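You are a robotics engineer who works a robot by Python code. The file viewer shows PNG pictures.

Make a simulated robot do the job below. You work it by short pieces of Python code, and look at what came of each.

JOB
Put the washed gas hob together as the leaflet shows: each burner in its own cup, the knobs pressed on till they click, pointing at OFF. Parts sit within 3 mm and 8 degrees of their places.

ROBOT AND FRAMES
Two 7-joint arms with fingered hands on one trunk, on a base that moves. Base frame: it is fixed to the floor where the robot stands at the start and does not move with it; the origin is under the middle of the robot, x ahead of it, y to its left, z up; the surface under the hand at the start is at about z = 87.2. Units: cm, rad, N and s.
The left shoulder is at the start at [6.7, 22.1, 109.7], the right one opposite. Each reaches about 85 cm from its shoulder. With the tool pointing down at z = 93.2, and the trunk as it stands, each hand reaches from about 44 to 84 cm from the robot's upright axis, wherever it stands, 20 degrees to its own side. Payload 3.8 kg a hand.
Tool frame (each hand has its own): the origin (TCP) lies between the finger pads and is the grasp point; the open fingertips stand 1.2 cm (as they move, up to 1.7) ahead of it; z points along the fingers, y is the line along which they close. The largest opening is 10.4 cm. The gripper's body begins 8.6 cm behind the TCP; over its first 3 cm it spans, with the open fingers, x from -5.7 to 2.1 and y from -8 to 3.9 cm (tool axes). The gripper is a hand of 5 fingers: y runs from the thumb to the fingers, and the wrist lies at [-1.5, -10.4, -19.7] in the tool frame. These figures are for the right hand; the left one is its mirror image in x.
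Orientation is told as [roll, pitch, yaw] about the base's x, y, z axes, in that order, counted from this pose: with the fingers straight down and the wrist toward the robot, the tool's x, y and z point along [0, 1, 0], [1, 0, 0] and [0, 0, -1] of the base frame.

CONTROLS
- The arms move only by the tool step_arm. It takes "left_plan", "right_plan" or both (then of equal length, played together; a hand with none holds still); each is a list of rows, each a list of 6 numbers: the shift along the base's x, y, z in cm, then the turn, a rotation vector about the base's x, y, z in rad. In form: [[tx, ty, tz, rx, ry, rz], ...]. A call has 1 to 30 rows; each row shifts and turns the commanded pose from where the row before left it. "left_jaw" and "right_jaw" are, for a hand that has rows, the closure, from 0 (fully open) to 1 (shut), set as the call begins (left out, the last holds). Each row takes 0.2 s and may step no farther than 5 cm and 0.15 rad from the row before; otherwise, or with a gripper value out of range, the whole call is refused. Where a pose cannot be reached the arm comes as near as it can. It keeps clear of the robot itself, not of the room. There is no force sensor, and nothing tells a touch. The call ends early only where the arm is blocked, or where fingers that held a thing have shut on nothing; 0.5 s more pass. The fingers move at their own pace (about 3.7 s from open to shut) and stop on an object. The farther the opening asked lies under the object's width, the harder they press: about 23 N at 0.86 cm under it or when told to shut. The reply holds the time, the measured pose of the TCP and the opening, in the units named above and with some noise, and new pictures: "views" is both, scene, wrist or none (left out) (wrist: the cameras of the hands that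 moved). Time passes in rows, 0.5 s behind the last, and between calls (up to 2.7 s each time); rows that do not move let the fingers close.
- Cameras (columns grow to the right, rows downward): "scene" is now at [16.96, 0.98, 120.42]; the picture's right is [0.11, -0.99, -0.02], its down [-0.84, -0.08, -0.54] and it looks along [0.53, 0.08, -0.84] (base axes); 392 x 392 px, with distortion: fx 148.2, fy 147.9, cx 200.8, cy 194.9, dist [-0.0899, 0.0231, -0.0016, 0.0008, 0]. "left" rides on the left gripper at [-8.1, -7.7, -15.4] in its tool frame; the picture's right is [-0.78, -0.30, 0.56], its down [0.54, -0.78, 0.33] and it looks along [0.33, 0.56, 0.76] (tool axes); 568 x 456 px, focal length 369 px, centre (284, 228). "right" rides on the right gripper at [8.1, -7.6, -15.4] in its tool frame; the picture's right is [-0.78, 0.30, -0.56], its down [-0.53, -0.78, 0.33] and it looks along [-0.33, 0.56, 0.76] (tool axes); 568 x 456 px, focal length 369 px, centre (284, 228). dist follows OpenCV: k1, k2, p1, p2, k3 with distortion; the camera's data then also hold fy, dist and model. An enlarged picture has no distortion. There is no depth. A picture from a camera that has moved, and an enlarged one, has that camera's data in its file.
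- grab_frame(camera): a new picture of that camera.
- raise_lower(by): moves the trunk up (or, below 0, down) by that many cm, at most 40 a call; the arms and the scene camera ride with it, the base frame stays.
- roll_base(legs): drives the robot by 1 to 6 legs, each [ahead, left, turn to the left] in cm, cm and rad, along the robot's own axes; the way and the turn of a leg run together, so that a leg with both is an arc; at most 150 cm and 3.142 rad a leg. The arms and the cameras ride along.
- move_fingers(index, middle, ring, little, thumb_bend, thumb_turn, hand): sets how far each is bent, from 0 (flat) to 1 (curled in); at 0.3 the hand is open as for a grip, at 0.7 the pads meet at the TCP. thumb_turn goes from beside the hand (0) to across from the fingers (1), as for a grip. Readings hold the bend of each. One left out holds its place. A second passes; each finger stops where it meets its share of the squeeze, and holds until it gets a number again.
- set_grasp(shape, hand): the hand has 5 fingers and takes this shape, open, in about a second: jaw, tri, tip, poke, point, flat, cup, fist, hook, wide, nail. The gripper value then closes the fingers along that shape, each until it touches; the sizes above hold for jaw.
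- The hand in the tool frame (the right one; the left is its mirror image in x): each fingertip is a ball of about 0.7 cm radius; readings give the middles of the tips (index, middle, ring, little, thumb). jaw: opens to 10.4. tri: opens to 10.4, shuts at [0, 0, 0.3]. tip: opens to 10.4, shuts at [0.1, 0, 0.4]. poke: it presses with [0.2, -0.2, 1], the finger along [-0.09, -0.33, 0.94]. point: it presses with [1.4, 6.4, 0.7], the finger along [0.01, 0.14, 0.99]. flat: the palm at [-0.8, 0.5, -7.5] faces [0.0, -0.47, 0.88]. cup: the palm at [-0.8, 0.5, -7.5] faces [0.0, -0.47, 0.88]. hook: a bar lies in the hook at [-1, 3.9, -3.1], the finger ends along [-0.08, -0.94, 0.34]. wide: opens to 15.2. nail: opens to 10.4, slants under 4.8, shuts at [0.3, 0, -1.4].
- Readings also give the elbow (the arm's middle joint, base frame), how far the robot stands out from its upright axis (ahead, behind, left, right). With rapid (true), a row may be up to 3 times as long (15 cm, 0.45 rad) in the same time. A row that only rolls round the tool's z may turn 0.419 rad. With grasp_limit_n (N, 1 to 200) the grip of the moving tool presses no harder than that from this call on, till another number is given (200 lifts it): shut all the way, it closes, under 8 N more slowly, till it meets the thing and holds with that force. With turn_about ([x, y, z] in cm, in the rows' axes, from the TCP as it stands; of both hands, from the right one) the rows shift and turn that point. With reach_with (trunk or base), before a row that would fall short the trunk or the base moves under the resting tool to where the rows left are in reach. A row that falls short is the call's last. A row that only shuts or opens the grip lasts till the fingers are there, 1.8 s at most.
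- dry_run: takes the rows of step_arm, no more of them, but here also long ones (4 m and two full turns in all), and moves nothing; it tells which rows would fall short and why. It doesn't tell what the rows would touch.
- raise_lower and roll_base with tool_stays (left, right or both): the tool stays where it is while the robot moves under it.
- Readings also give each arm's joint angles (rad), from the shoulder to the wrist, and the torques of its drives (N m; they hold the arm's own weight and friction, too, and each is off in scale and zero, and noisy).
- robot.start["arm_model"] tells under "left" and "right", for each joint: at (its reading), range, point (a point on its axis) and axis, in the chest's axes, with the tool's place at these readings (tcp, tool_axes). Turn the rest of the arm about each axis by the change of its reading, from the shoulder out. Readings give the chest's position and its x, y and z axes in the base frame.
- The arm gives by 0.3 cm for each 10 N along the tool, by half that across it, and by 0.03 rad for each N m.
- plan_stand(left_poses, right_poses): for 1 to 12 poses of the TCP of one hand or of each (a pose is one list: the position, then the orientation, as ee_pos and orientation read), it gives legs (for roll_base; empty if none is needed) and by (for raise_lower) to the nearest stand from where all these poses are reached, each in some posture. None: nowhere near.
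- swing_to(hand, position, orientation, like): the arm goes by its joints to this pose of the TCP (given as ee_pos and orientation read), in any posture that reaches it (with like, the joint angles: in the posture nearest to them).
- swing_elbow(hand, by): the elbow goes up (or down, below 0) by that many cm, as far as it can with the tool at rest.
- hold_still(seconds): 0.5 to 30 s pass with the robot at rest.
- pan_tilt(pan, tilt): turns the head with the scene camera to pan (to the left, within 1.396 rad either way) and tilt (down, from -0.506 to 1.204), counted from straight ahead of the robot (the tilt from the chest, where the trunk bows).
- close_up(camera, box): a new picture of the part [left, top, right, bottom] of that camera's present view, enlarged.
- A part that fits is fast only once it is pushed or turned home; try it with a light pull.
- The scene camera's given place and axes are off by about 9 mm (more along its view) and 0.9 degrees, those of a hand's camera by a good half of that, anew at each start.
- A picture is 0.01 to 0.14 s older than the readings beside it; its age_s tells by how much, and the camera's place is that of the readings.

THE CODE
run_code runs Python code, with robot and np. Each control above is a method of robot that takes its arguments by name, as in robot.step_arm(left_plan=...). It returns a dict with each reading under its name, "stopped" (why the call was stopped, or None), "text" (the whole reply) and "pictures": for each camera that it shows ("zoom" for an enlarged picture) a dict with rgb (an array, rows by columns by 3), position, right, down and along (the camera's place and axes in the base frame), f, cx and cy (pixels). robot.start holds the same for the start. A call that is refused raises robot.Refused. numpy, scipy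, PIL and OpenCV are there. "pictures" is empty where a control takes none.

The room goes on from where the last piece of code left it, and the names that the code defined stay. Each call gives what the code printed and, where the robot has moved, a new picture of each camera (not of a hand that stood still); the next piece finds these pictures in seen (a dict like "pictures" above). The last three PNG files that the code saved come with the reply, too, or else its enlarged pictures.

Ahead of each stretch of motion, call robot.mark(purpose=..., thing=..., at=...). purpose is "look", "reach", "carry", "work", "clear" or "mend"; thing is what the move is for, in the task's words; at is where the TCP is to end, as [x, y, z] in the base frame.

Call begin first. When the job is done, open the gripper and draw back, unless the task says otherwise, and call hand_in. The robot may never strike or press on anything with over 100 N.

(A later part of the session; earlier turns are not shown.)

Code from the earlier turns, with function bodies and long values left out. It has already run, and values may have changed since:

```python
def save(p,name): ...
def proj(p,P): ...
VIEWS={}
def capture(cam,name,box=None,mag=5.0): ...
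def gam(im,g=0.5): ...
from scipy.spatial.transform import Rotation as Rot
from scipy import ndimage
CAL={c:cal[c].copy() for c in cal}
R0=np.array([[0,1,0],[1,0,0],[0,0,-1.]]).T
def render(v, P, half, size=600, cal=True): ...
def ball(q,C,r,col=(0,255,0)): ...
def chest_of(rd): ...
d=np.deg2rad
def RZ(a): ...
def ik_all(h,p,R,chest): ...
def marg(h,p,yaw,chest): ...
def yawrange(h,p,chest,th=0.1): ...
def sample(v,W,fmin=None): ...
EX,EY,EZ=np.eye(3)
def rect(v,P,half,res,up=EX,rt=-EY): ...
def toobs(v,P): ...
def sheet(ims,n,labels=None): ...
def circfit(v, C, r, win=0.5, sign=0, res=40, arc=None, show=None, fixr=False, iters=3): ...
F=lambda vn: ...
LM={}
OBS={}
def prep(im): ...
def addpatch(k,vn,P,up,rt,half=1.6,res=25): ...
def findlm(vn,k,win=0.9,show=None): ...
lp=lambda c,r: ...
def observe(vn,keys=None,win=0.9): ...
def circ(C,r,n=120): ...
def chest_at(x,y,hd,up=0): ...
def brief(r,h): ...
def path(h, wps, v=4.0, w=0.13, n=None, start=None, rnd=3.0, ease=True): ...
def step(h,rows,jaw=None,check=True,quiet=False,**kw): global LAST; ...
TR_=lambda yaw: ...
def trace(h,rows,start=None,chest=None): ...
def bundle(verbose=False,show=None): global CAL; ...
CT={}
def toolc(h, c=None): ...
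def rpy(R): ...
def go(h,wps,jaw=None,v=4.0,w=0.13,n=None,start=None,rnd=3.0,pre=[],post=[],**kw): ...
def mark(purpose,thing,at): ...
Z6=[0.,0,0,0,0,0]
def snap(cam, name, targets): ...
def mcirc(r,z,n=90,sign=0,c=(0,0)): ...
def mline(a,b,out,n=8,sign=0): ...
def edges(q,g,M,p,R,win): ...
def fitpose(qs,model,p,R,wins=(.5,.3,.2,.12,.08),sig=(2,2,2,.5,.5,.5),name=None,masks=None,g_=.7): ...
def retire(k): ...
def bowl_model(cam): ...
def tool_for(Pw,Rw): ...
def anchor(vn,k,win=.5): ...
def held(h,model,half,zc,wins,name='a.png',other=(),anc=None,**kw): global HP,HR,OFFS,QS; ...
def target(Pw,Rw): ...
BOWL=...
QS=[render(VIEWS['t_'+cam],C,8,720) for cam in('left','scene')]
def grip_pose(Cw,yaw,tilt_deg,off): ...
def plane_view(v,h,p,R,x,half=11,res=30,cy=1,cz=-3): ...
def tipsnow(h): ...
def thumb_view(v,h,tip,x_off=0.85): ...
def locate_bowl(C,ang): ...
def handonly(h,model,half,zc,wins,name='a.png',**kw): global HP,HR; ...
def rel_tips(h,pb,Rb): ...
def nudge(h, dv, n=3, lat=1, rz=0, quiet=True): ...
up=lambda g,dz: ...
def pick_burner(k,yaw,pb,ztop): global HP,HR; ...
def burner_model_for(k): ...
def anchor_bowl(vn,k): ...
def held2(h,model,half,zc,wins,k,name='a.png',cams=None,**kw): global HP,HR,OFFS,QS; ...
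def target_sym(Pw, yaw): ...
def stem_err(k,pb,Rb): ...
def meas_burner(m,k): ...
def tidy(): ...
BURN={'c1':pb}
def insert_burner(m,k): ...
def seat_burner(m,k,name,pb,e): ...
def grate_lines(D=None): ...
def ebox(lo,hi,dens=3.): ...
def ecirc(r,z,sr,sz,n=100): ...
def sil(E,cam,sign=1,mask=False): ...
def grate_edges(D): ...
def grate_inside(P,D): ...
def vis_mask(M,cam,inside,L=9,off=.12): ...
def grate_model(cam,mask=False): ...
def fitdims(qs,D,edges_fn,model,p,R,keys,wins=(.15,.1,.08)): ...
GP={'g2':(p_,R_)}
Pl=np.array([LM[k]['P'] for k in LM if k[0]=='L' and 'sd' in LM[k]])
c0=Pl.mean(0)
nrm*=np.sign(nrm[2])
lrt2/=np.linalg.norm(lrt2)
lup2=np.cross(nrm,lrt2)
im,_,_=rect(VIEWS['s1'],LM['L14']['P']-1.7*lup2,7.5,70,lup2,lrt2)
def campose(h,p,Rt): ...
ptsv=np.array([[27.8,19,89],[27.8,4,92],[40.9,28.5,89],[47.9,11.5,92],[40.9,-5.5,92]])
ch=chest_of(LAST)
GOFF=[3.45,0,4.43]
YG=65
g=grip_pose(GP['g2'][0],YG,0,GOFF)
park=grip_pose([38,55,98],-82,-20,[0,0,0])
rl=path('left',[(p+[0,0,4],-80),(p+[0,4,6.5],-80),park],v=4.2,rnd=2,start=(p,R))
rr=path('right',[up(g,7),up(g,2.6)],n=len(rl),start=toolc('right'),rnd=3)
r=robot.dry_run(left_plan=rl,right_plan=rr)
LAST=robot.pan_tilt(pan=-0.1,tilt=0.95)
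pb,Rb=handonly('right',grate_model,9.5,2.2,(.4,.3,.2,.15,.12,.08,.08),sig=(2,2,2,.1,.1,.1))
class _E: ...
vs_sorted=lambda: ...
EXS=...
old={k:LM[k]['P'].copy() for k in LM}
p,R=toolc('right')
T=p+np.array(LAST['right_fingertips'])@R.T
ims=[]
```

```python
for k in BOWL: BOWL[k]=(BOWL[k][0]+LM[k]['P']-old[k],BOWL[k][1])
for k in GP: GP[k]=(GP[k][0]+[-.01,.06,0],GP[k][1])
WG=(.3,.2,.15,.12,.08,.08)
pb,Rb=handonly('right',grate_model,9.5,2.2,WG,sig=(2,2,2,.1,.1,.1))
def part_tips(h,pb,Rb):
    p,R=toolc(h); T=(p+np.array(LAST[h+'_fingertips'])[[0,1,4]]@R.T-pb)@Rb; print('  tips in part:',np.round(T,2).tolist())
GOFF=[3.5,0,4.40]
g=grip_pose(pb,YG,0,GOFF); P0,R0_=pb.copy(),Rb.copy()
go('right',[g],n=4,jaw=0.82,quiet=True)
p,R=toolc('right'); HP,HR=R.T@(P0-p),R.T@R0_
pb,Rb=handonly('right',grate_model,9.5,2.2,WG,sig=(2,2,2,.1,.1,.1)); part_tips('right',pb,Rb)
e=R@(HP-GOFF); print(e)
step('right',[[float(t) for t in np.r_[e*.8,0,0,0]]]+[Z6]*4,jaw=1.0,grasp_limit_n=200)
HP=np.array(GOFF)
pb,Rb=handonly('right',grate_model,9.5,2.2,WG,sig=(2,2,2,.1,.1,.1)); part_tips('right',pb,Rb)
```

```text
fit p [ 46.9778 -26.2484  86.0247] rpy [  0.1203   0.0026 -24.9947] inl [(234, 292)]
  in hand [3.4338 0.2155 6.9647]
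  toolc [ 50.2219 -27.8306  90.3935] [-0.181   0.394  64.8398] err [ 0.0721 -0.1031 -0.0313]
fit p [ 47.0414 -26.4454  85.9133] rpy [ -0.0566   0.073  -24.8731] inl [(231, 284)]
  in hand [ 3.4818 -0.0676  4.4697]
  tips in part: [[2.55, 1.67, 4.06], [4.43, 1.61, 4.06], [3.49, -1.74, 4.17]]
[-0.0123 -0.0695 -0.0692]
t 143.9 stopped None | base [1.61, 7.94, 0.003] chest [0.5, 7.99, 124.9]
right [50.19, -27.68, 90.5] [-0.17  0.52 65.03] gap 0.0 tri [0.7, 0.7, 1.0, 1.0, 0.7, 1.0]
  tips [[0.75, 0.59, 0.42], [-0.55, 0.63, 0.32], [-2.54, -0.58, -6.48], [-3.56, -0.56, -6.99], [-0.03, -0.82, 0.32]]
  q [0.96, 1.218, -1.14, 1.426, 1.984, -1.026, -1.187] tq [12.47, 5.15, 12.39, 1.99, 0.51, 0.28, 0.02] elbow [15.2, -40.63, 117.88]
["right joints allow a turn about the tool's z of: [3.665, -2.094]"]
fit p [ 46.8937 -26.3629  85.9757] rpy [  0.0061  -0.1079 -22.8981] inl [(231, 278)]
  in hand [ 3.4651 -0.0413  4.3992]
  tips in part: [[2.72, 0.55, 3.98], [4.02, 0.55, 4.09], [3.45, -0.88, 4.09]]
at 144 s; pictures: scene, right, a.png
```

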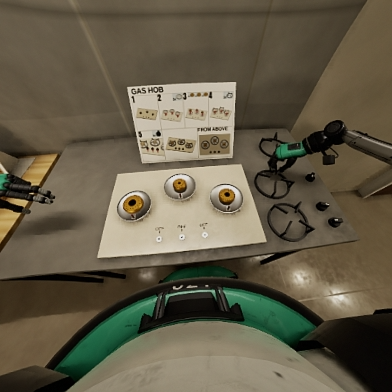

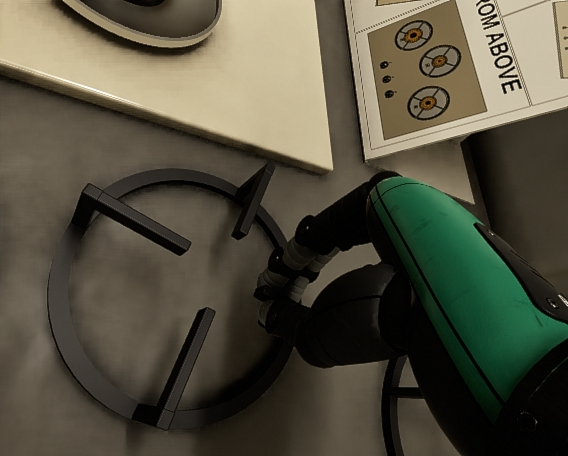

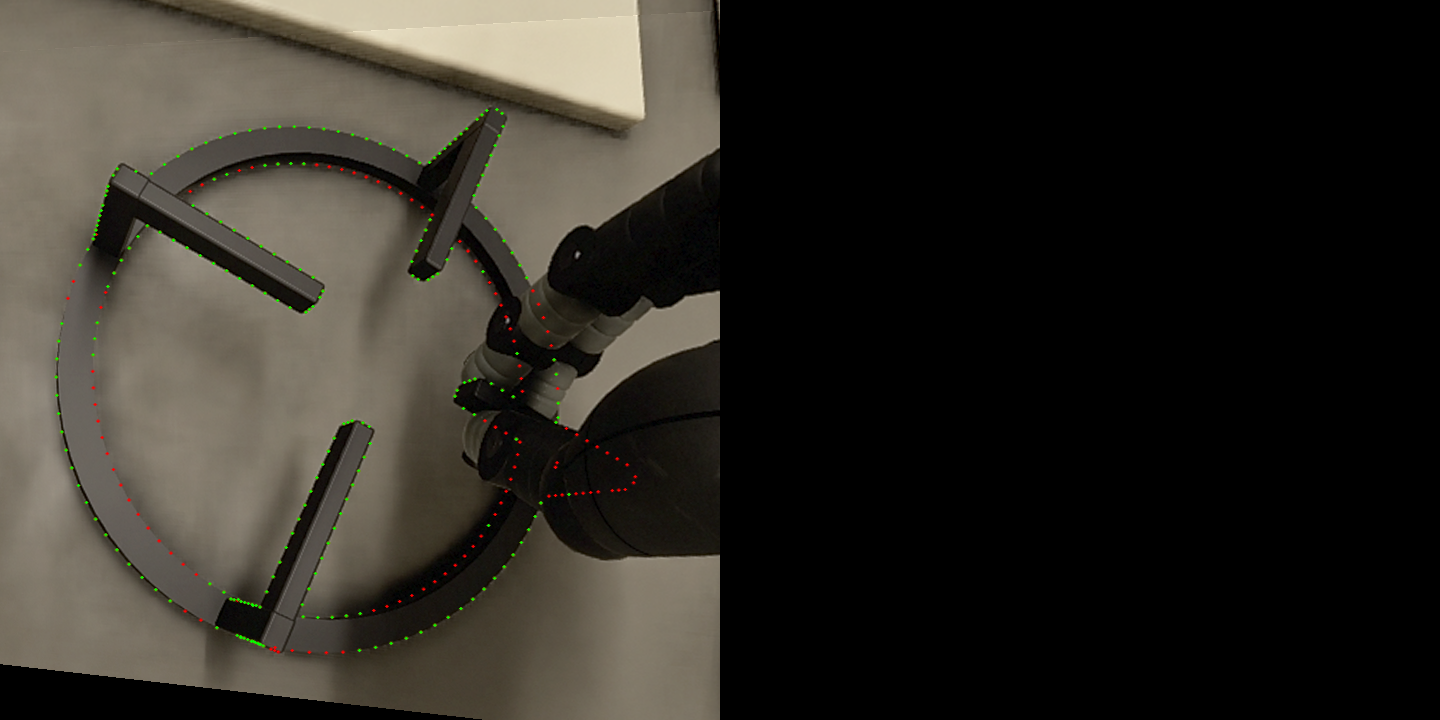

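```python
mark('carry','pan support to the left burner',grip_pose(np.r_[LM['c1']['P'][:2],87.2],45,0,GOFF)[0])
step('right',[[0,0,.25,0,0,0],[0,0,.4,0,0,0],[0,0,.35,0,0,0]])
pb,Rb=handonly('right',grate_model,9.5,2.2,(.8,.6,.4,.3,.2,.15,.12,.08,.08),sig=(2,2,2,.3,.3,.1)); part_tips('right',pb,Rb)
```

```text
t 145.0 stopped None | base [1.61, 7.94, 0.003] chest [0.52, 7.97, 124.9]
right [50.15, -27.74, 91.51] [-0.17  0.52 64.92] gap 0.03 tri [0.69, 0.71, 1.0, 1.0, 0.7, 1.0]
  tips [[0.78, 0.82, 0.44], [-0.97, 0.61, 0.34], [-2.49, -0.36, -6.62], [-3.68, -0.61, -7.09], [0.14, -0.75, 0.29]]
  q [0.97, 1.23, -1.131, 1.445, 1.979, -1.042, -1.168] tq [12.86, 4.71, 12.97, 2.76, 0.62, 0.18, 0.04] elbow [15.07, -40.75, 118.35]
["right joints allow a turn about the tool's z of: [3.665, -2.094]"]
fit p [ 47.4859 -26.266   86.3989] rpy [ -4.0557  -0.5451 -28.6997] inl [(106, 186)]
  in hand [3.0775 0.3048 4.9864]
  tips in part: [[2.28, 0.37, 4.57], [4.04, 0.26, 4.65], [3.02, -1.16, 4.62]]
at 145 s; pictures: scene, right, a.png
```

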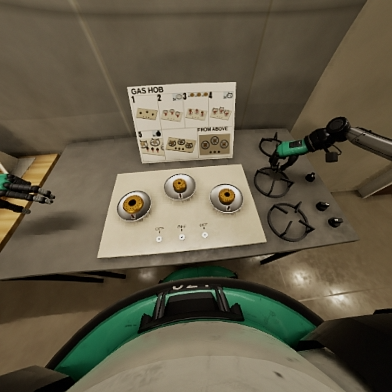

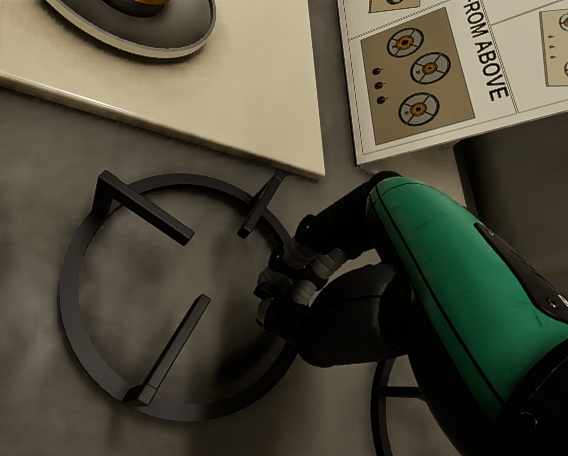

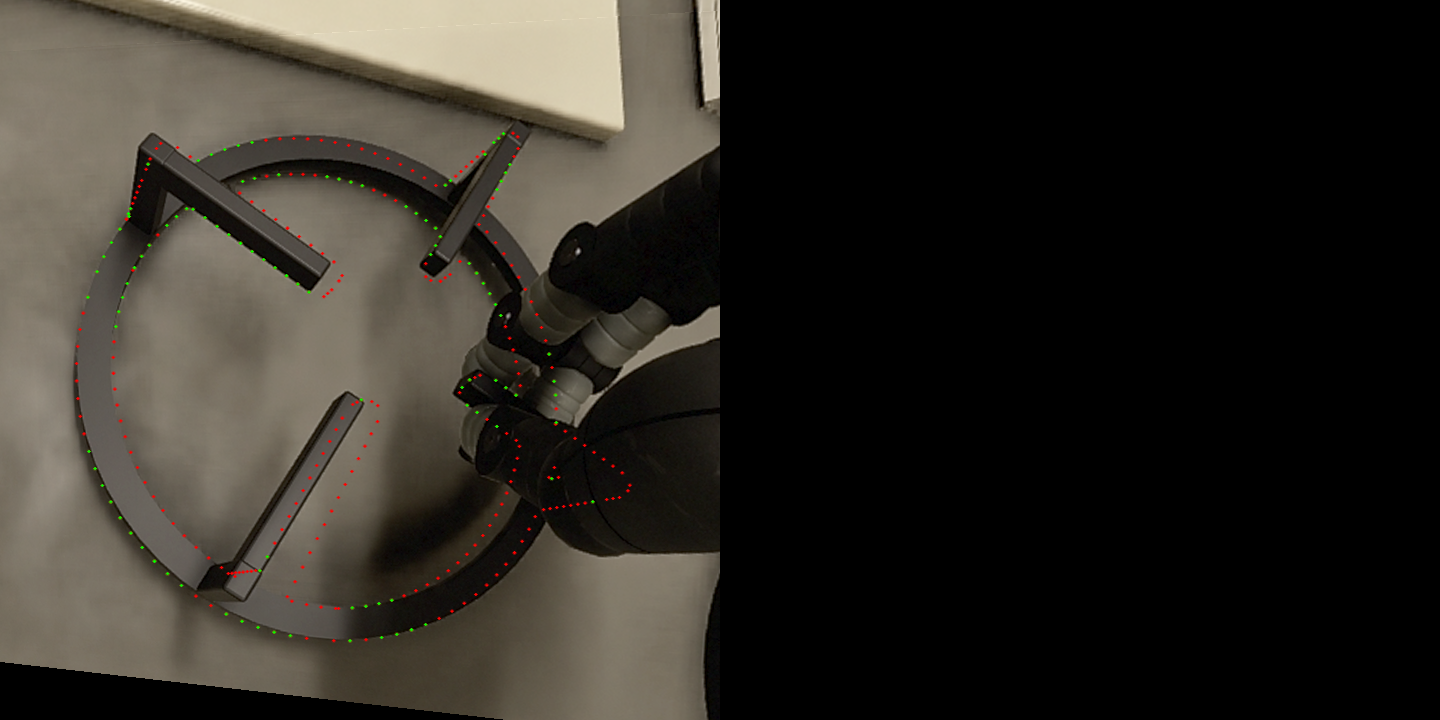

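```python
import io,contextlib
def score(qs,model,p,R):
    s=0
    for q in qs:
        if 'g' not in q: q['g']=ndimage.gaussian_filter(np.sqrt(q['rgb'].astype(float).mean(2)+2),1.2)
        M=model(R.T@(q['position']-p)); e,nr,ok,sc=edges(q,q['g'],M,p,R,.1); r=((proj(q,M[:,:3]@R.T+p)-e)*nr).sum(1)/sc; s+=(ok&(abs(r)<.035)).sum()
    return s
def wide_fit(qs,model,p,R,pivot,rots,name='a.png',wins=(.4,.25,.15,.08)):
    best=None
    for rv in rots:
        dR=Rot.from_rotvec(rv).as_matrix()
        with contextlib.redirect_stdout(io.StringIO()): a=fitpose(qs,model,pivot+dR@(p-pivot),dR@R,wins=wins)
        s=score(qs,model,*a)
        if best is None or s>best[0]: best=(s,a)
    return fitpose(qs,model,*best[1],wins=(.1,.08),name=name)
def refit_grate(tilts=(0,6,12),yaws=(-6,0,6),name='a.png'):
    global HP,HR
    p,R=toolc('right'); pb=p+R@HP; Rb=R@HR; C=pb+Rb@[0,0,2.2]; q=render(snap('right','t_right',[(C,10)]),C,10,720)
    pb,Rb=wide_fit([q],grate_model,pb,Rb,p,[-R[:,1]*d(t)+EZ*d(y) for t in tilts for y in yaws],name); HP,HR=R.T@(pb-p),R.T@Rb; print('in hand',HP); part_tips('right',pb,Rb)
    print('lowest ring point',(circ([0,0,0],7.4)@Rb.T+pb)[:,2].min()); return pb,Rb
p,R=toolc('right'); HP=np.array(GOFF); HR=R.T@RZ(d(-25))
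pb,Rb=refit_grate()
```

```text
fit p [ 47.5102 -26.202   86.6584] rpy [ -0.9557  -5.6297 -31.0735] inl [(213, 268)]
in hand [3.0815 0.3712 4.7264]
  tips in part: [[2.63, 0.65, 4.07], [4.39, 0.62, 4.0], [3.44, -0.85, 4.13]]
lowest ring point 85.92223246151157
at 145 s; pictures: a.png
```

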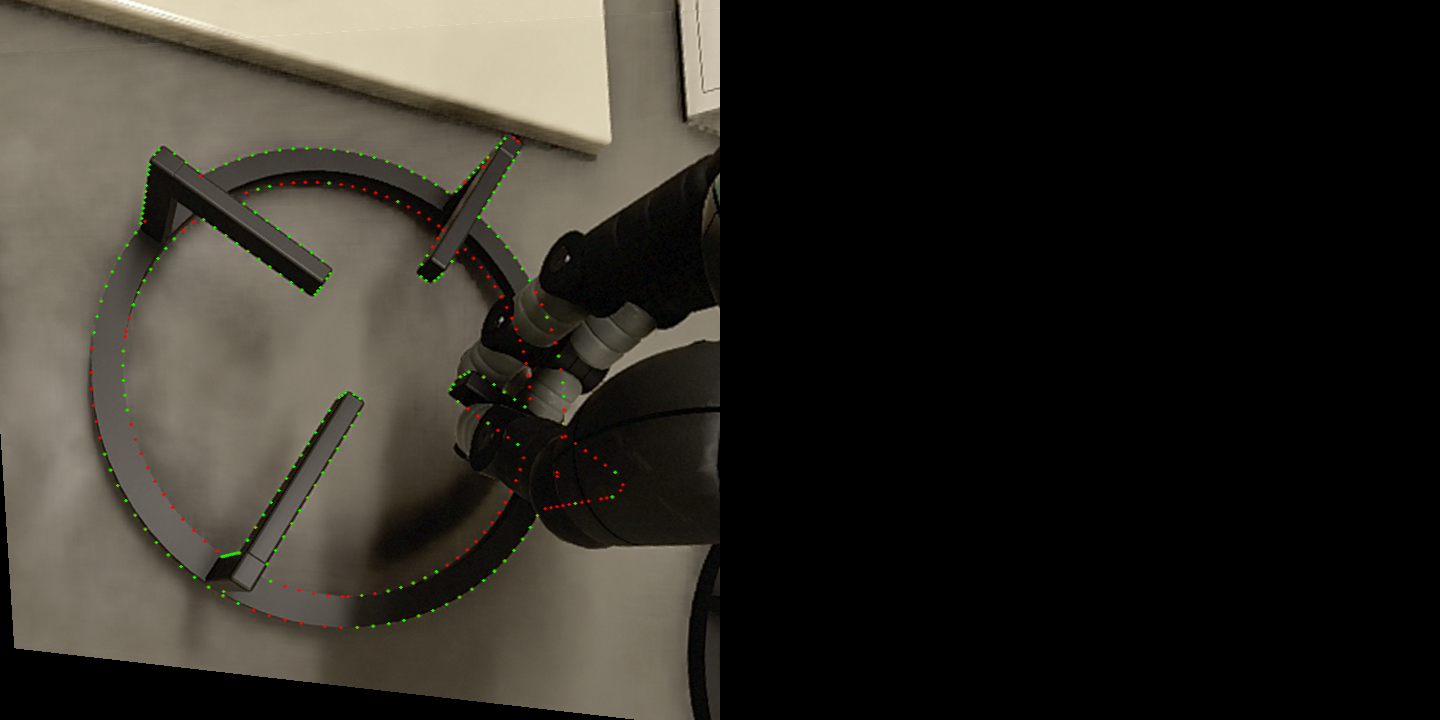

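```python
mark('mend','middle pan support',grip_pose(GP['g2'][0],YG,0,[0,4.8,4.4])[0])
step('right',[[0,0,-.35,0,0,0],[0,0,-.4,0,0,0],[0,0,-.25,0,0,0]],quiet=True)
step('right',[Z6],jaw=0.8,quiet=True)
step('right',[[0,0,.7,0,0,0],[0,0,1.,0,0,0],[0,0,.7,0,0,0]],quiet=True)
LAST=robot.set_grasp(shape='tip',hand='right'); brief(LAST,'right')
p,R=toolc('right'); HP,HR=R.T@(GP['g2'][0]-p),R.T@GP['g2'][1]
pb,Rb=refit_grate((0,),(-6,-3,0,3),'b.png')
yawof=lambda R:np.rad2deg(np.arctan2(R[1,0],R[0,0]))
YG=yawof(Rb)+90
def grate_grip(pb,yaw,dz=0,tilt=-3):
    return grip_pose(np.array(pb)+TR_(yaw)@[0,-4.8,0]+[0,0,3.95+dz],yaw,tilt,[0.03,-.05,.33])
go('right',[grate_grip(pb,YG,2.2)],v=1.8,jaw=1-6.4/10.4)
P0,R0_=pb.copy(),Rb.copy(); p,R=toolc('right'); HP,HR=R.T@(P0-p),R.T@R0_
pb,Rb=handonly('right',grate_model,9.5,2.2,WG,sig=(2,2,2,.1,.1,.1)); part_tips('right',pb,Rb)
```

```text
t 149.6 stopped None | base [1.61, 7.94, 0.003] chest [0.5, 7.99, 124.9]
right [50.16, -27.55, 92.86] [-0.17  0.52 64.92] gap 9.72 tip [0.31, 0.91, 0.95, 0.96, 0.33, 0.98]
  tips [[0.14, 5.85, 0.12], [-0.9, -0.29, -4.43], [-2.48, -0.66, -5.5], [-3.66, -0.75, -6.17], [0.06, -5.75, 0.15]]
  q [0.983, 1.239, -1.112, 1.463, 1.972, -1.065, -1.143] tq [11.66, 4.22, 11.37, 2.49, 0.47, 0.26, -0.05] elbow [14.91, -40.63, 118.67]
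fit p [ 47.1105 -25.9772  85.9205] rpy [ -0.0593   0.0616 -28.0279] inl [(237, 288)]
in hand [3.4345 0.3123 6.7911]
  tips in part: [[2.97, 5.74, 6.65], [4.31, -0.31, 11.24], [3.65, -5.84, 6.69]]
lowest ring point 85.90950896898427
t 154.6 stopped None | base [1.61, 7.94, 0.003] chest [0.52, 7.99, 124.9]
right [45.0, -30.15, 92.34] [ 0.17 -2.98 61.88] gap 6.75 tip [0.45, 0.93, 0.95, 0.96, 0.44, 1.0]
  tips [[0.01, 3.9, 0.37], [-0.9, -0.36, -4.68], [-2.48, -0.66, -5.5], [-3.55, -0.91, -6.16], [0.01, -4.0, 0.36]]
  q [0.838, 1.459, -1.096, 1.618, 2.166, -0.934, -1.253] tq [8.74, 6.67, 10.9, 1.45, 0.42, 0.24, 0.01] elbow [9.54, -42.56, 121.65]
["right joints allow a turn about the tool's z of: [0.524, -2.269]"]
  toolc [ 45.0411 -30.0649  92.3113] [ 0.0988 -2.957  61.7963] err [ 0.1442  0.1345 -0.0915]
fit p [ 47.2333 -25.8664  85.8518] rpy [ -0.0451  -0.4014 -28.1527] inl [(240, 284)]
  in hand [0.0408 4.3966 6.6953]
  tips in part: [[0.09, -0.83, 6.29], [1.03, -5.35, 11.1], [0.08, -8.72, 5.89]]
at 155 s; pictures: scene, right, b.png, a.png
```

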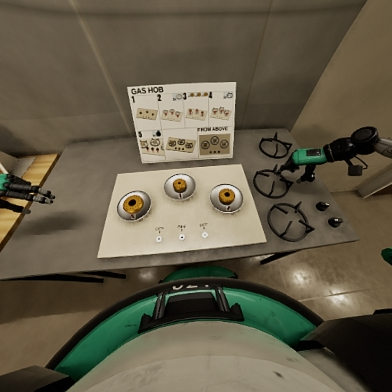

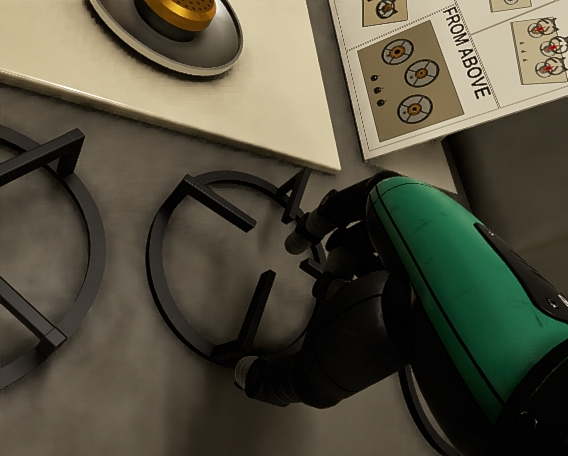

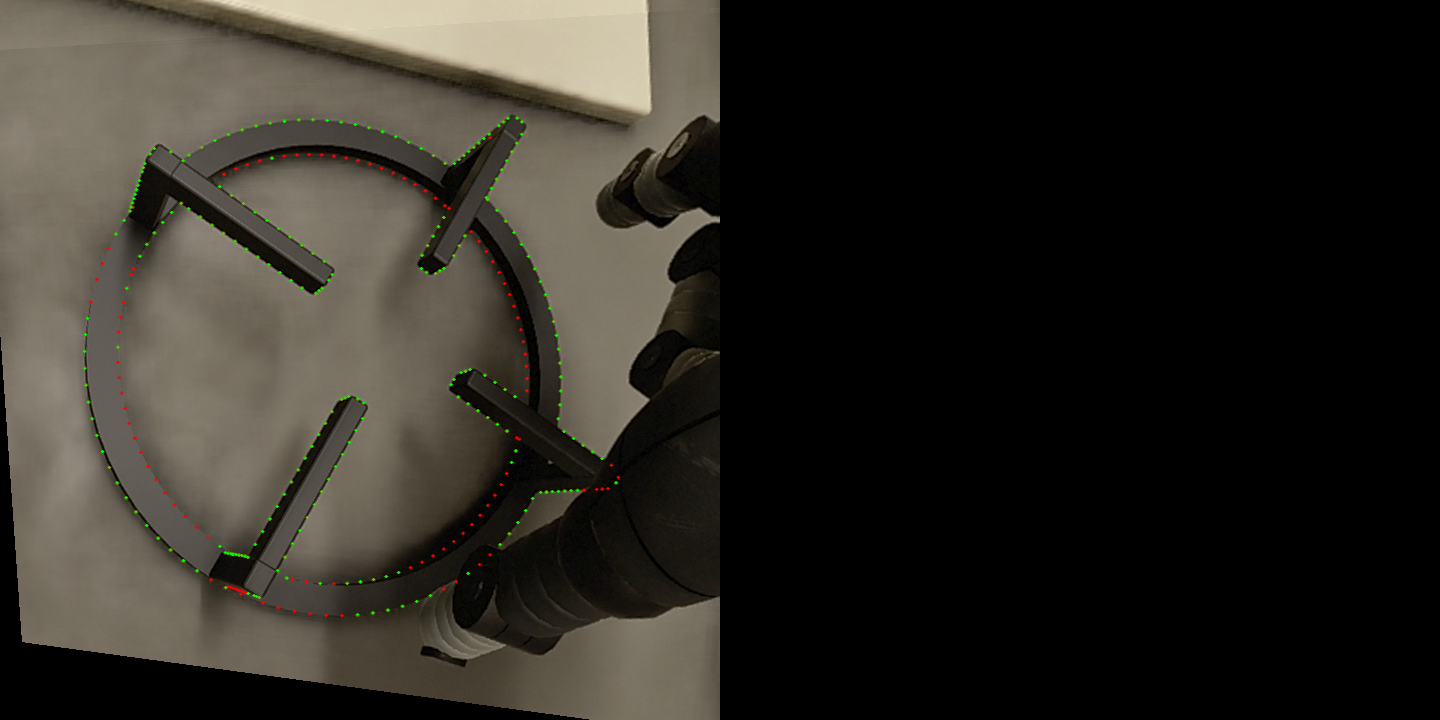

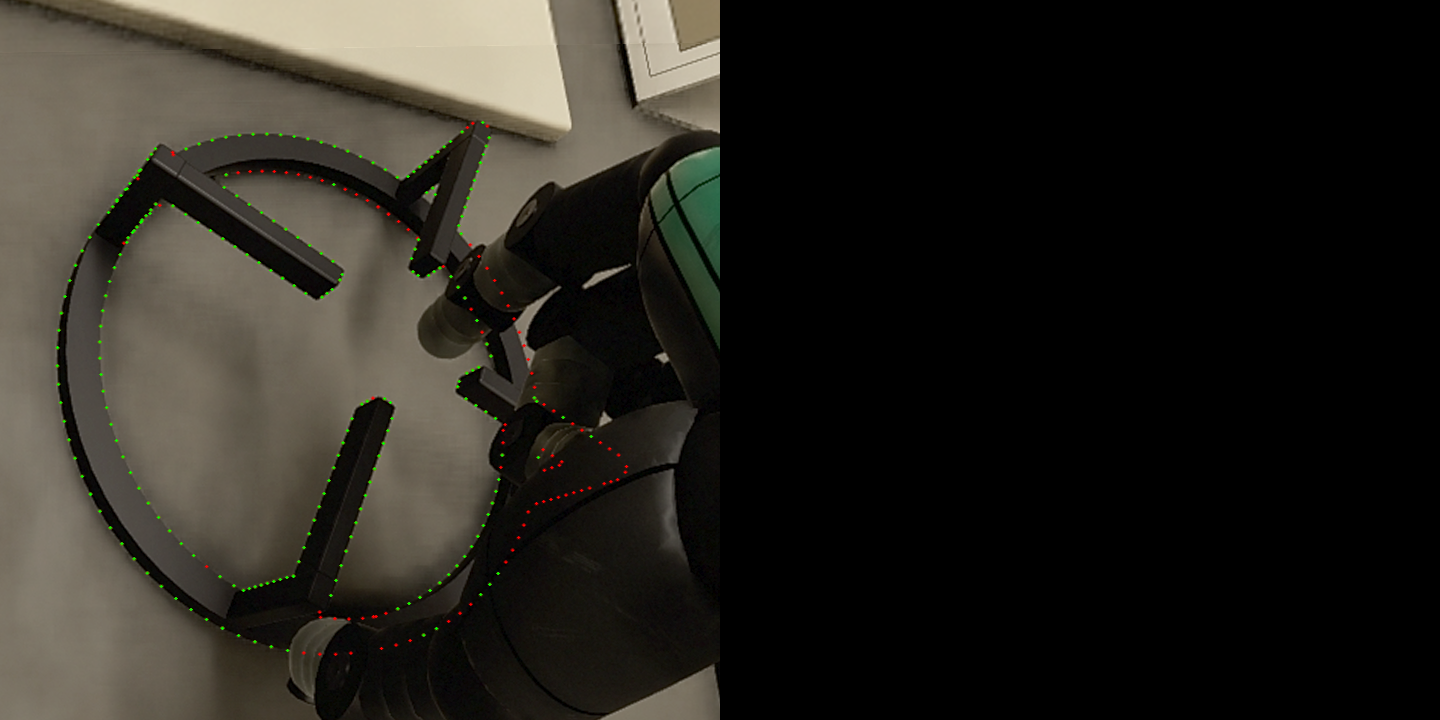

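```python
def canon(Rb,R):
    # pick the quarter turn of the support whose y axis runs along the tool's y
    return max([Rb@RZ(a*np.pi/2) for a in range(4)],key=lambda Q:Q[:,1]@R[:,1])
def pinch_grate(pb,Rb,force=20):
    global HP,HR
    p,R=toolc('right'); Rb=canon(Rb,R); YG=yawof(Rb)+90
    go('right',[grate_grip(pb,YG,.15)],n=4,quiet=True)
    p,R=toolc('right'); HP,HR=R.T@(pb-p),R.T@Rb
    pb,Rb=handonly('right',grate_model,9.5,2.2,WG,sig=(2,2,2,.1,.1,.1)); part_tips('right',pb,Rb)
    T=(p+np.array(LAST['right_fingertips'])[[0,4]]@R.T-pb)@Rb; e=Rb@(np.array([0,-4.8,3.95])-T.mean(0)); print(e)
    step('right',[[float(t) for t in np.r_[e*.8,0,0,0]]],quiet=True)
    step('right',[Z6],jaw=1.0,grasp_limit_n=force)
    HP=HP-R.T@e*.8
    pb,Rb=handonly('right',grate_model,9.5,2.2,WG,sig=(2,2,2,.1,.1,.1)); part_tips('right',pb,Rb); return pb,Rb
pb,Rb=pinch_grate(pb,Rb)
```

```text
toolc [ 45.0252 -30.2069  90.5761] [ 0.0558 -3.0165 61.8481] err [ 0.0148 -0.1229  0.2921]
fit p [ 47.1995 -25.9506  85.9771] rpy [  0.0948  -0.1133 -27.9882] inl [(220, 265)]
  in hand [0.0864 4.53   4.8442]
  tips in part: [[0.09, -0.86, 4.44], [1.0, -5.37, 9.26], [0.06, -8.75, 4.04]]
[-0.0646  0.0378 -0.2898]
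t 157.8 stopped None | base [1.61, 7.94, 0.003] chest [0.5, 8.01, 124.9]
right [44.99, -30.14, 90.32] [ 0.11 -2.64 61.82] gap 4.38 tip [0.53, 0.96, 0.98, 1.0, 0.52, 1.0]
  tips [[0.02, 2.94, 0.42], [-0.95, -0.39, -5.22], [-2.5, -0.74, -6.01], [-3.64, -0.66, -6.63], [0.04, -3.15, 0.36]]
  q [0.806, 1.431, -1.108, 1.583, 2.171, -0.904, -1.292] tq [9.59, 6.01, 10.76, 1.38, 0.31, 0.03, -0.04] elbow [10.2, -42.67, 120.48]
["right joints allow a turn about the tool's z of: [0.524, -2.269]"]
fit p [ 47.2002 -25.9589  85.951 ] rpy [ -0.0159  -0.2497 -28.1787] inl [(221, 272)]
  in hand [0.0646 4.6142 4.5265]
  tips in part: [[0.07, -1.88, 4.02], [1.06, -5.48, 9.48], [0.05, -7.96, 3.77]]
at 158 s; pictures: scene, right, a.png
```

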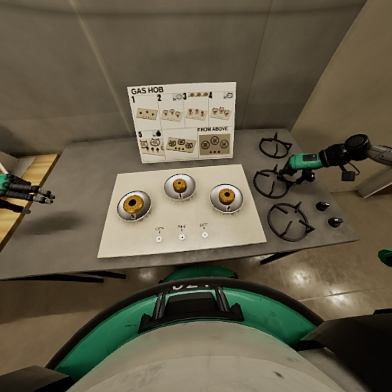

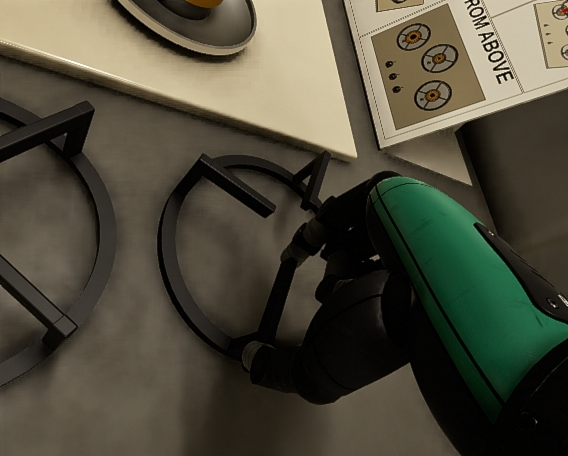

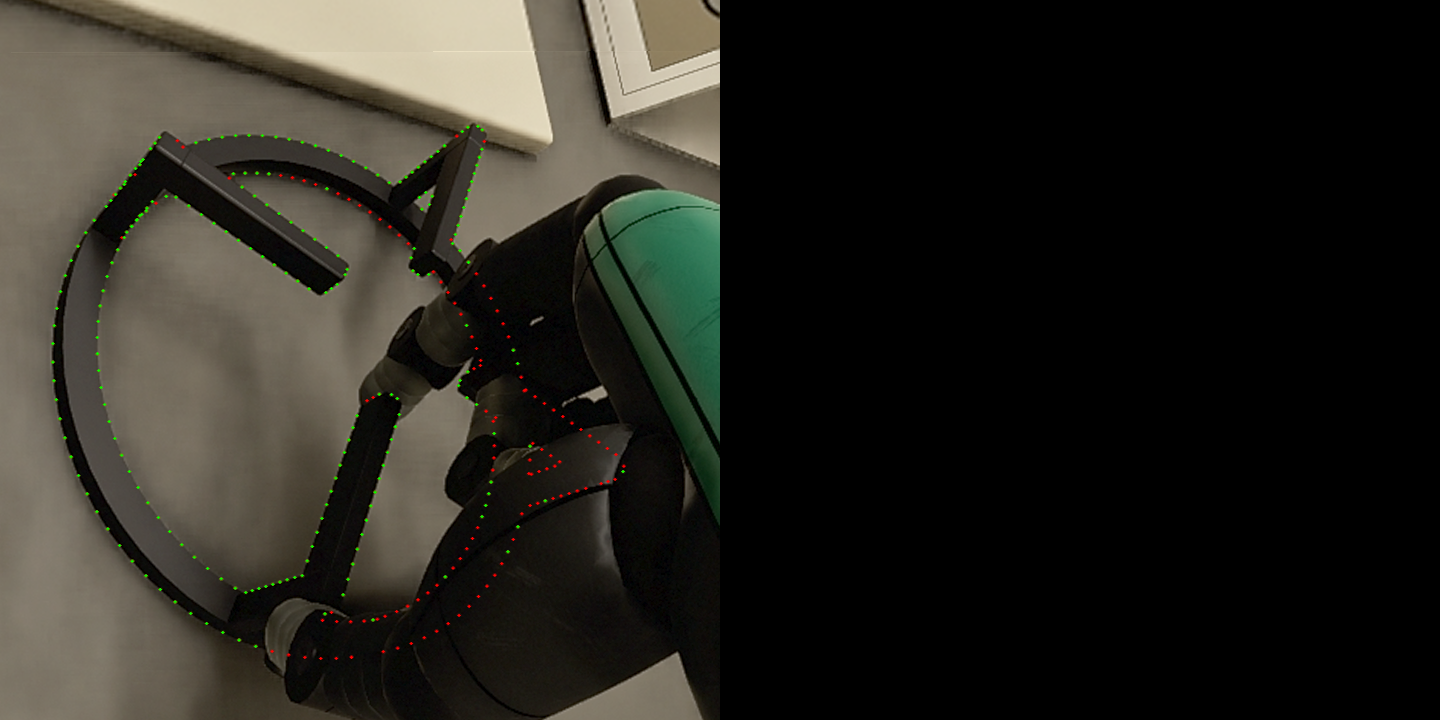

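```python
mark('carry','pan support to the left burner',grate_grip(np.r_[LM['c1']['P'][:2],87.2],45)[0])
step('right',[[0,0,.25,0,0,0],[0,0,.45,0,0,0],[0,0,.5,0,0,0],[0,0,.3,0,0,0]])
def refit_grate2(name='a.png'):
    global HP,HR
    p,R=toolc('right'); pb=p+R@HP; Rb=R@HR; C=pb+Rb@[0,0,2.2]; q=render(snap('right','t_right',[(C,10)]),C,10,720)
    pb,Rb=wide_fit([q],grate_model,pb,Rb,p,[R[:,0]*d(t)+EZ*d(y) for t in(0,3,6) for y in(-3,0,3)],name); HP,HR=R.T@(pb-p),R.T@Rb; print('in hand',HP); part_tips('right',pb,Rb)
    print('lowest ring point',(circ([0,0,0],7.4)@Rb.T+pb)[:,2].min()); return pb,Rb
pb,Rb=refit_grate2()
```

```text
t 159.2 stopped None | base [1.61, 7.94, 0.003] chest [0.53, 7.97, 124.9]
right [45.01, -30.34, 91.8] [ 0.17 -2.75 62.22] gap 4.27 tip [0.53, 1.0, 1.0, 1.0, 0.53, 1.0]
  tips [[0.02, 2.94, 0.42], [-0.87, -0.29, -5.78], [-2.49, -0.4, -6.61], [-3.69, -0.38, -7.03], [0.04, -3.15, 0.36]]
  q [0.822, 1.447, -1.091, 1.6, 2.169, -0.937, -1.272] tq [9.66, 6.65, 13.01, 1.57, 0.79, 0.17, 0.07] elbow [9.48, -42.66, 121.25]
["right joints allow a turn about the tool's z of: [0.524, -2.269]"]
fit p [ 47.1185 -26.1676  87.2648] rpy [ -0.7718  -0.7614 -27.7256] inl [(213, 267)]
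in hand [-0.0049  4.5512  4.6773]
  tips in part: [[0.05, -1.88, 4.14], [1.06, -5.51, 10.1], [0.04, -7.96, 3.81]]
lowest ring point 87.12487739278043
at 159 s; pictures: scene, right, a.png
```

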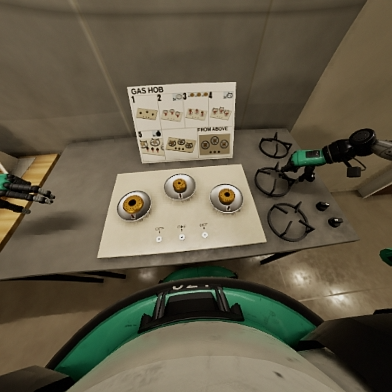

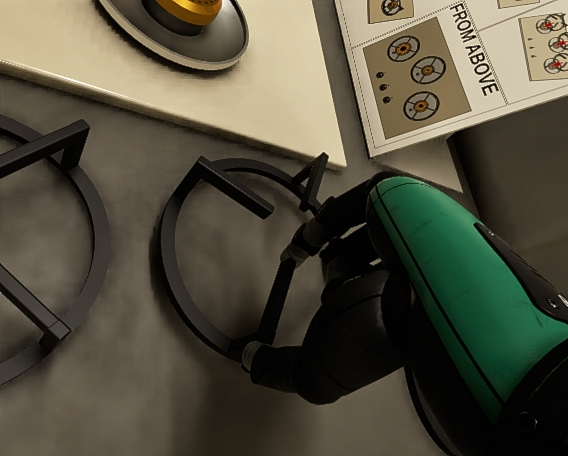

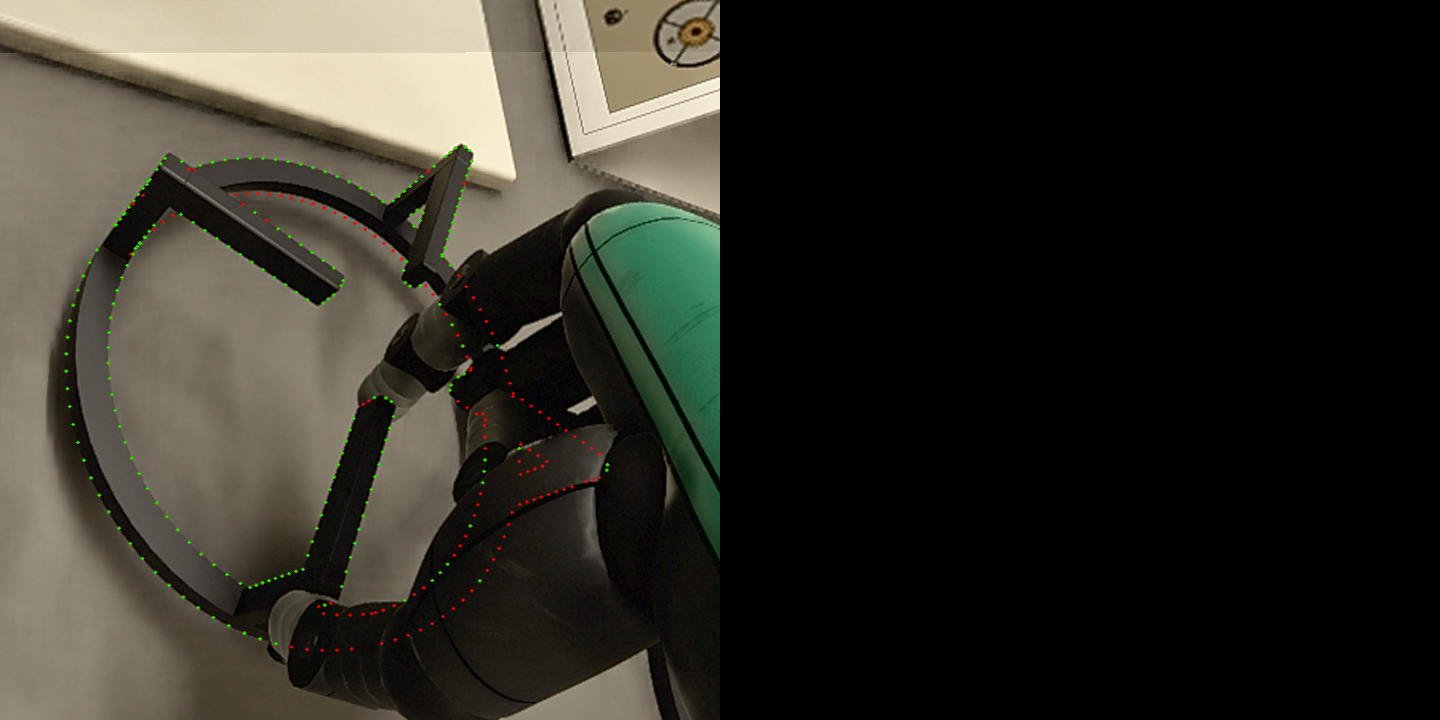

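```python
def gcen(k): return (0.6*BOWL[k][0]+0.4*LM[k]['P'])[:2]
def cur_pose(h):
    p,R=toolc(h); y=Rot.from_matrix(R@R0.T).as_euler('xyz')[2]; return p,np.rad2deg(y),Rot.from_matrix(R@R0.T@RZ(-y)).as_rotvec()
sh_=lambda g,dv,dy=0:(g[0]+dv,g[1]+dy,g[2])
OFFS=np.zeros(3); c=cur_pose('right')
tg=target(np.r_[gcen('c1'),89.6],RZ(d(-45))); print(tg)
rows=path('right',[sh_(c,[0,0,3.5]),sh_(c,[0,4,5.5]),sh_(tg,[0,-2.5,3.2]),sh_(tg,[0,0,1.8]),tg],v=2.8,rnd=1.5,start=toolc('right')); print(len(rows)); trace('right',rows)
step('right',rows)
def meas_grate(k,cams=None):
    pb,Rb=held2('right',grate_model,9.5,2.2,WG,k,cams=cams,sig=(2,2,2,.3,.3,.3)); part_tips('right',pb-OFFS,Rb); tidy()
    print('off cup',pb-LM[k]['P'],'off bowl',pb-BOWL[k][0]); return pb,Rb
pb,Rb=meas_grate('c1')
```

```text
(array([37.5793, 25.0959, 93.9724]), np.float64(45.011975797710654), array([ 0.0586, -0.0329,  0.0006]))
24
0.89@72 0.86@72 0.78@64 0.71@56 0.63@48 0.55@40 0.49@36 0.43@32 0.38@24 0.34@20 0.31@16 0.28@16 0.27@16 0.26@20 0.27@20 0.28@24 0.30@28 0.33@32 0.37@36 0.42@44 0.48@48 0.55@56 0.61@84 0.61@88
t 164.6 stopped None | base [1.61, 7.94, 0.003] chest [0.52, 8.02, 124.88]
right [37.65, 25.4, 94.07] [ 0.97 -3.95 44.81] gap 4.27 tip [0.53, 1.0, 1.0, 1.0, 0.53, 1.0]
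  tips [[0.02, 2.94, 0.42], [-0.87, -0.29, -5.78], [-2.49, -0.4, -6.61], [-3.69, -0.38, -7.03], [0.04, -3.15, 0.36]]
  q [0.981, 0.187, -1.396, 1.885, 0.473, -1.265, 0.826] tq [12.18, -2.26, 11.45, 7.77, -0.74, 0.83, 0.07] elbow [28.33, -16.77, 107.63]
["right joints allow a turn about the tool's z of: [1.222, -2.443]"]
fit p [41.2118 28.7174 86.7195] rpy [   0.0065   -0.0381 -179.9805] inl [(110, 181)]
  anchor t_right [-0.2277 -0.1244  0.4674]
fit p [40.9913 28.6098 87.1865] rpy [  0.035    0.0253 179.9595] inl [(126, 212)]
  anchor t_scene [-0.0072 -0.0169  0.0004]
fit p [40.7772 28.6372 90.111 ] rpy [  0.3062  -0.7871 -45.3476] inl [(189, 248), (65, 183)]
  in hand [-0.0473  4.5346  4.674 ] tool [37.5768 25.3224 93.9831] [ 0.94   -4.0818 44.7454]
  tips in part: [[0.06, -1.87, 4.14], [1.14, -5.5, 10.08], [0.05, -7.95, 3.8]]
off cup [-0.1147  0.0802  1.1535] off bowl [-0.2069  0.0442  2.9241]
at 165 s; pictures: scene, right, a.png
```

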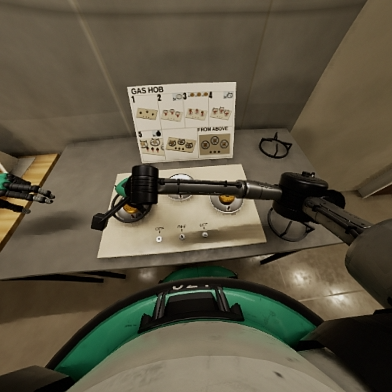

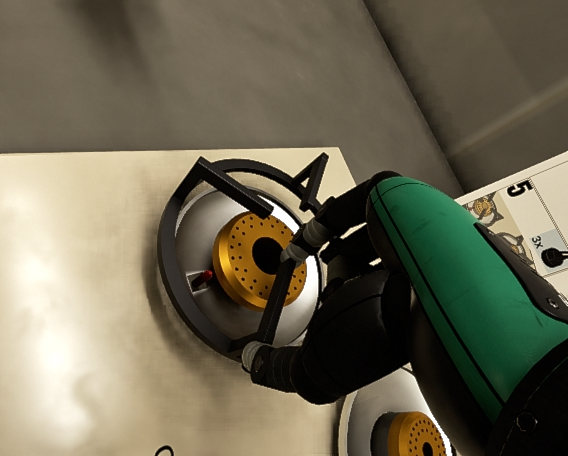

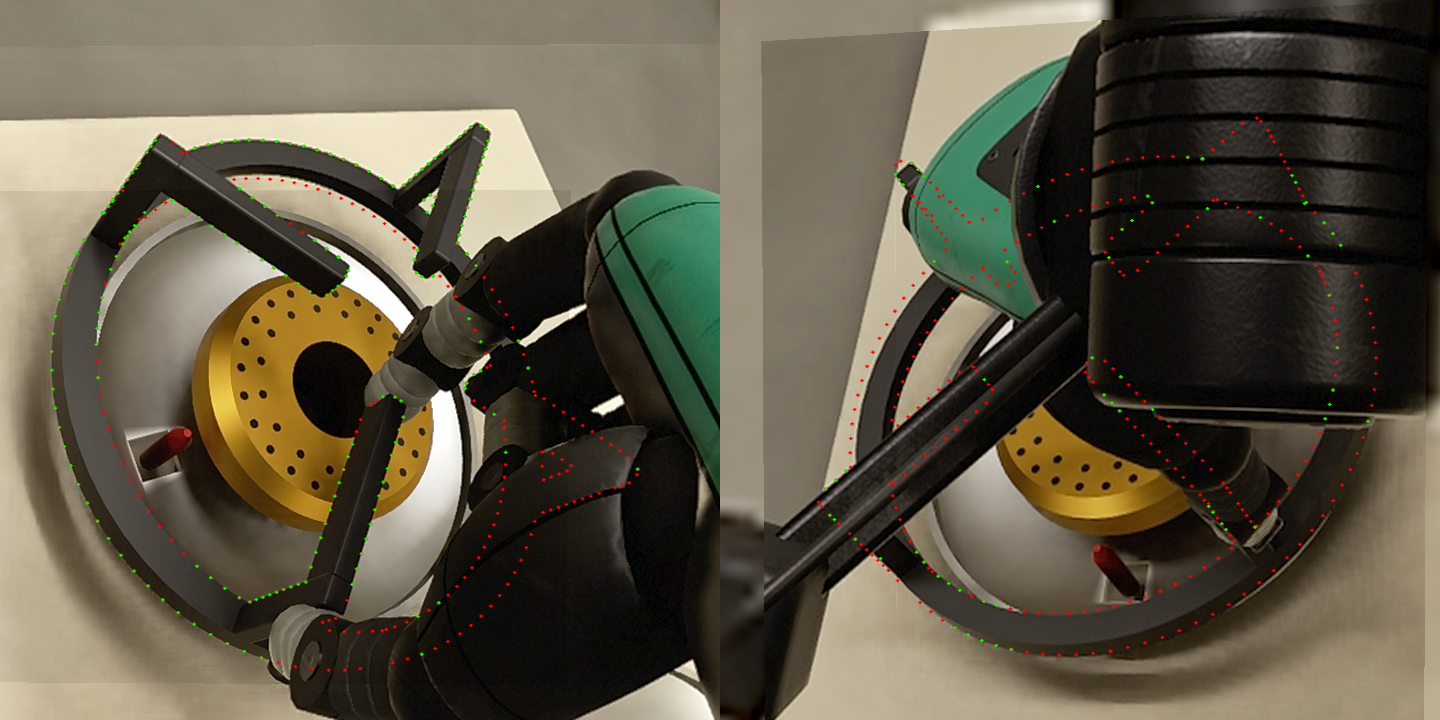

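```python
MK=dict(c1='m2',c2='m3',c3='m1')
for k in MK:
    C=LM[k]['P']+[0,0,1.39]
    a=fitpose([render(VIEWS[n],C-[0,0,.6],4.6,600) for n in('s6','l6')],burner_model_for(MK[k]),C,np.eye(3),wins=(.15,.1,.08),sig=(2,2,2,.3,.3,.001)); BURN[k]=a[0]; print(k,'burner',a[0]-LM[k]['P'])
    a=fitpose([render(VIEWS[n],BOWL[k][0]+[0,0,.7],7.5,720) for n in('s6','l6')],bowl_model,*BOWL[k],wins=(.1,.08)); print(k,'bowl',a[0]-LM[k]['P'],BOWL[k][0]-LM[k]['P'])
def quiet(f,*a,**k):
    with contextlib.redirect_stdout(io.StringIO()): return f(*a,**k)
def anchor_burner(vn,k):
    v=VIEWS[vn]; v.pop('ex',None); C=BURN[k]
    if v['cam']=='left': v['ex']=VIEWS['l6']['ex'].copy()
    q=render(v,C-[0,0,.6],4.6,600); m=burner_model_for(MK[k])
    a=quiet(fitpose,[q],m,C,np.eye(3),wins=(.3,.2,.12,.08,.08) if v['cam']!='scene' else (.08,.08),sig=(2,2,.003,.001,.001,.001)); s=score([q],m,*a)
    e=C-a[0]; dr=C-q['position']; dr/=np.linalg.norm(dr); e-=dr*(e@dr)
    if s>130: v['ex']=v.get('ex',np.zeros(6))+np.r_[e,0,0,0]
    else: v['ex']=v.get('ex',np.zeros(6))
    print('  anchor',vn,e,s)
def meas_grate(k,cams=('right','scene','left'),name='a.png'):
    global HP,HR,QS,OFFS
    p,R=toolc('right'); pb=p+R@HP; Rb=R@HR; C=pb+Rb@[0,0,2.2]; QS=[]
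    for cam in cams:
        v=snap(cam,'t_'+cam,[(C,9.5),(BURN[k]-[0,0,.6],4.6)]); anchor_burner('t_'+cam,k); QS.append(render(v,C,9.5,720))
    OFFS=VIEWS['t_right']['ex'][:3]
    pb,Rb=fitpose(QS,grate_model,pb+OFFS,Rb,wins=WG,name=name); HP,HR=R.T@(pb-OFFS-p),R.T@Rb; print('  in hand',HP)
    print('off cup',pb-LM[k]['P'],'off bowl',pb-BOWL[k][0]); return pb,Rb
pb,Rb=meas_grate('c1')
```

```text
fit p [40.8729 28.5199 90.3185] rpy [-0.0917 -0.2526  0.0002] inl [(295, 332), (258, 308)]
c1 burner [-0.019  -0.0371  1.3611]
fit p [40.9871 28.6076 87.1702] rpy [ -0.0028  -0.1155 179.9287] inl [(288, 339), (278, 313)]
c1 bowl [ 0.0952  0.0506 -1.7873] [ 0.0922  0.036  -1.7706]
fit p [47.8527 11.6325 90.3195] rpy [-0.0404 -0.218   0.0001] inl [(292, 331), (222, 304)]
c2 burner [-0.0493  0.0615  1.3674]
fit p [47.8013 11.5962 87.1814] rpy [  -0.1181   -0.1206 -179.5028] inl [(294, 350), (247, 326)]
c2 bowl [-0.1008  0.0252 -1.7707] [-0.0944  0.0137 -1.7674]
fit p [40.9741 -5.4281 90.3409] rpy [-0.2368 -0.1136  0.0001] inl [(298, 333), (208, 324)]
c3 burner [ 0.0654 -0.0052  1.3885]
fit p [40.8695 -5.428  87.1893] rpy [  -0.1935   -0.0604 -179.6166] inl [(310, 351), (218, 337)]
c3 bowl [-0.0393 -0.0052 -1.7631] [-0.029  -0.0177 -1.7728]
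  anchor t_right [-0.0395 -0.0197 -0.035 ] 253
  anchor t_scene [ 0.0085 -0.0087  0.001 ] 148
  anchor t_left [-0.0071 -0.0031  0.0014] 251
fit p [40.9389 28.7246 89.6841] rpy [  0.2969  -1.0949 -45.3546] inl [(188, 259), (116, 194), (215, 291)]
  in hand [-0.0397  4.5091  4.5965]
off cup [0.047  0.1676 0.7267] off bowl [-0.0452  0.1316  2.4972]
at 165 s; pictures: a.png
```

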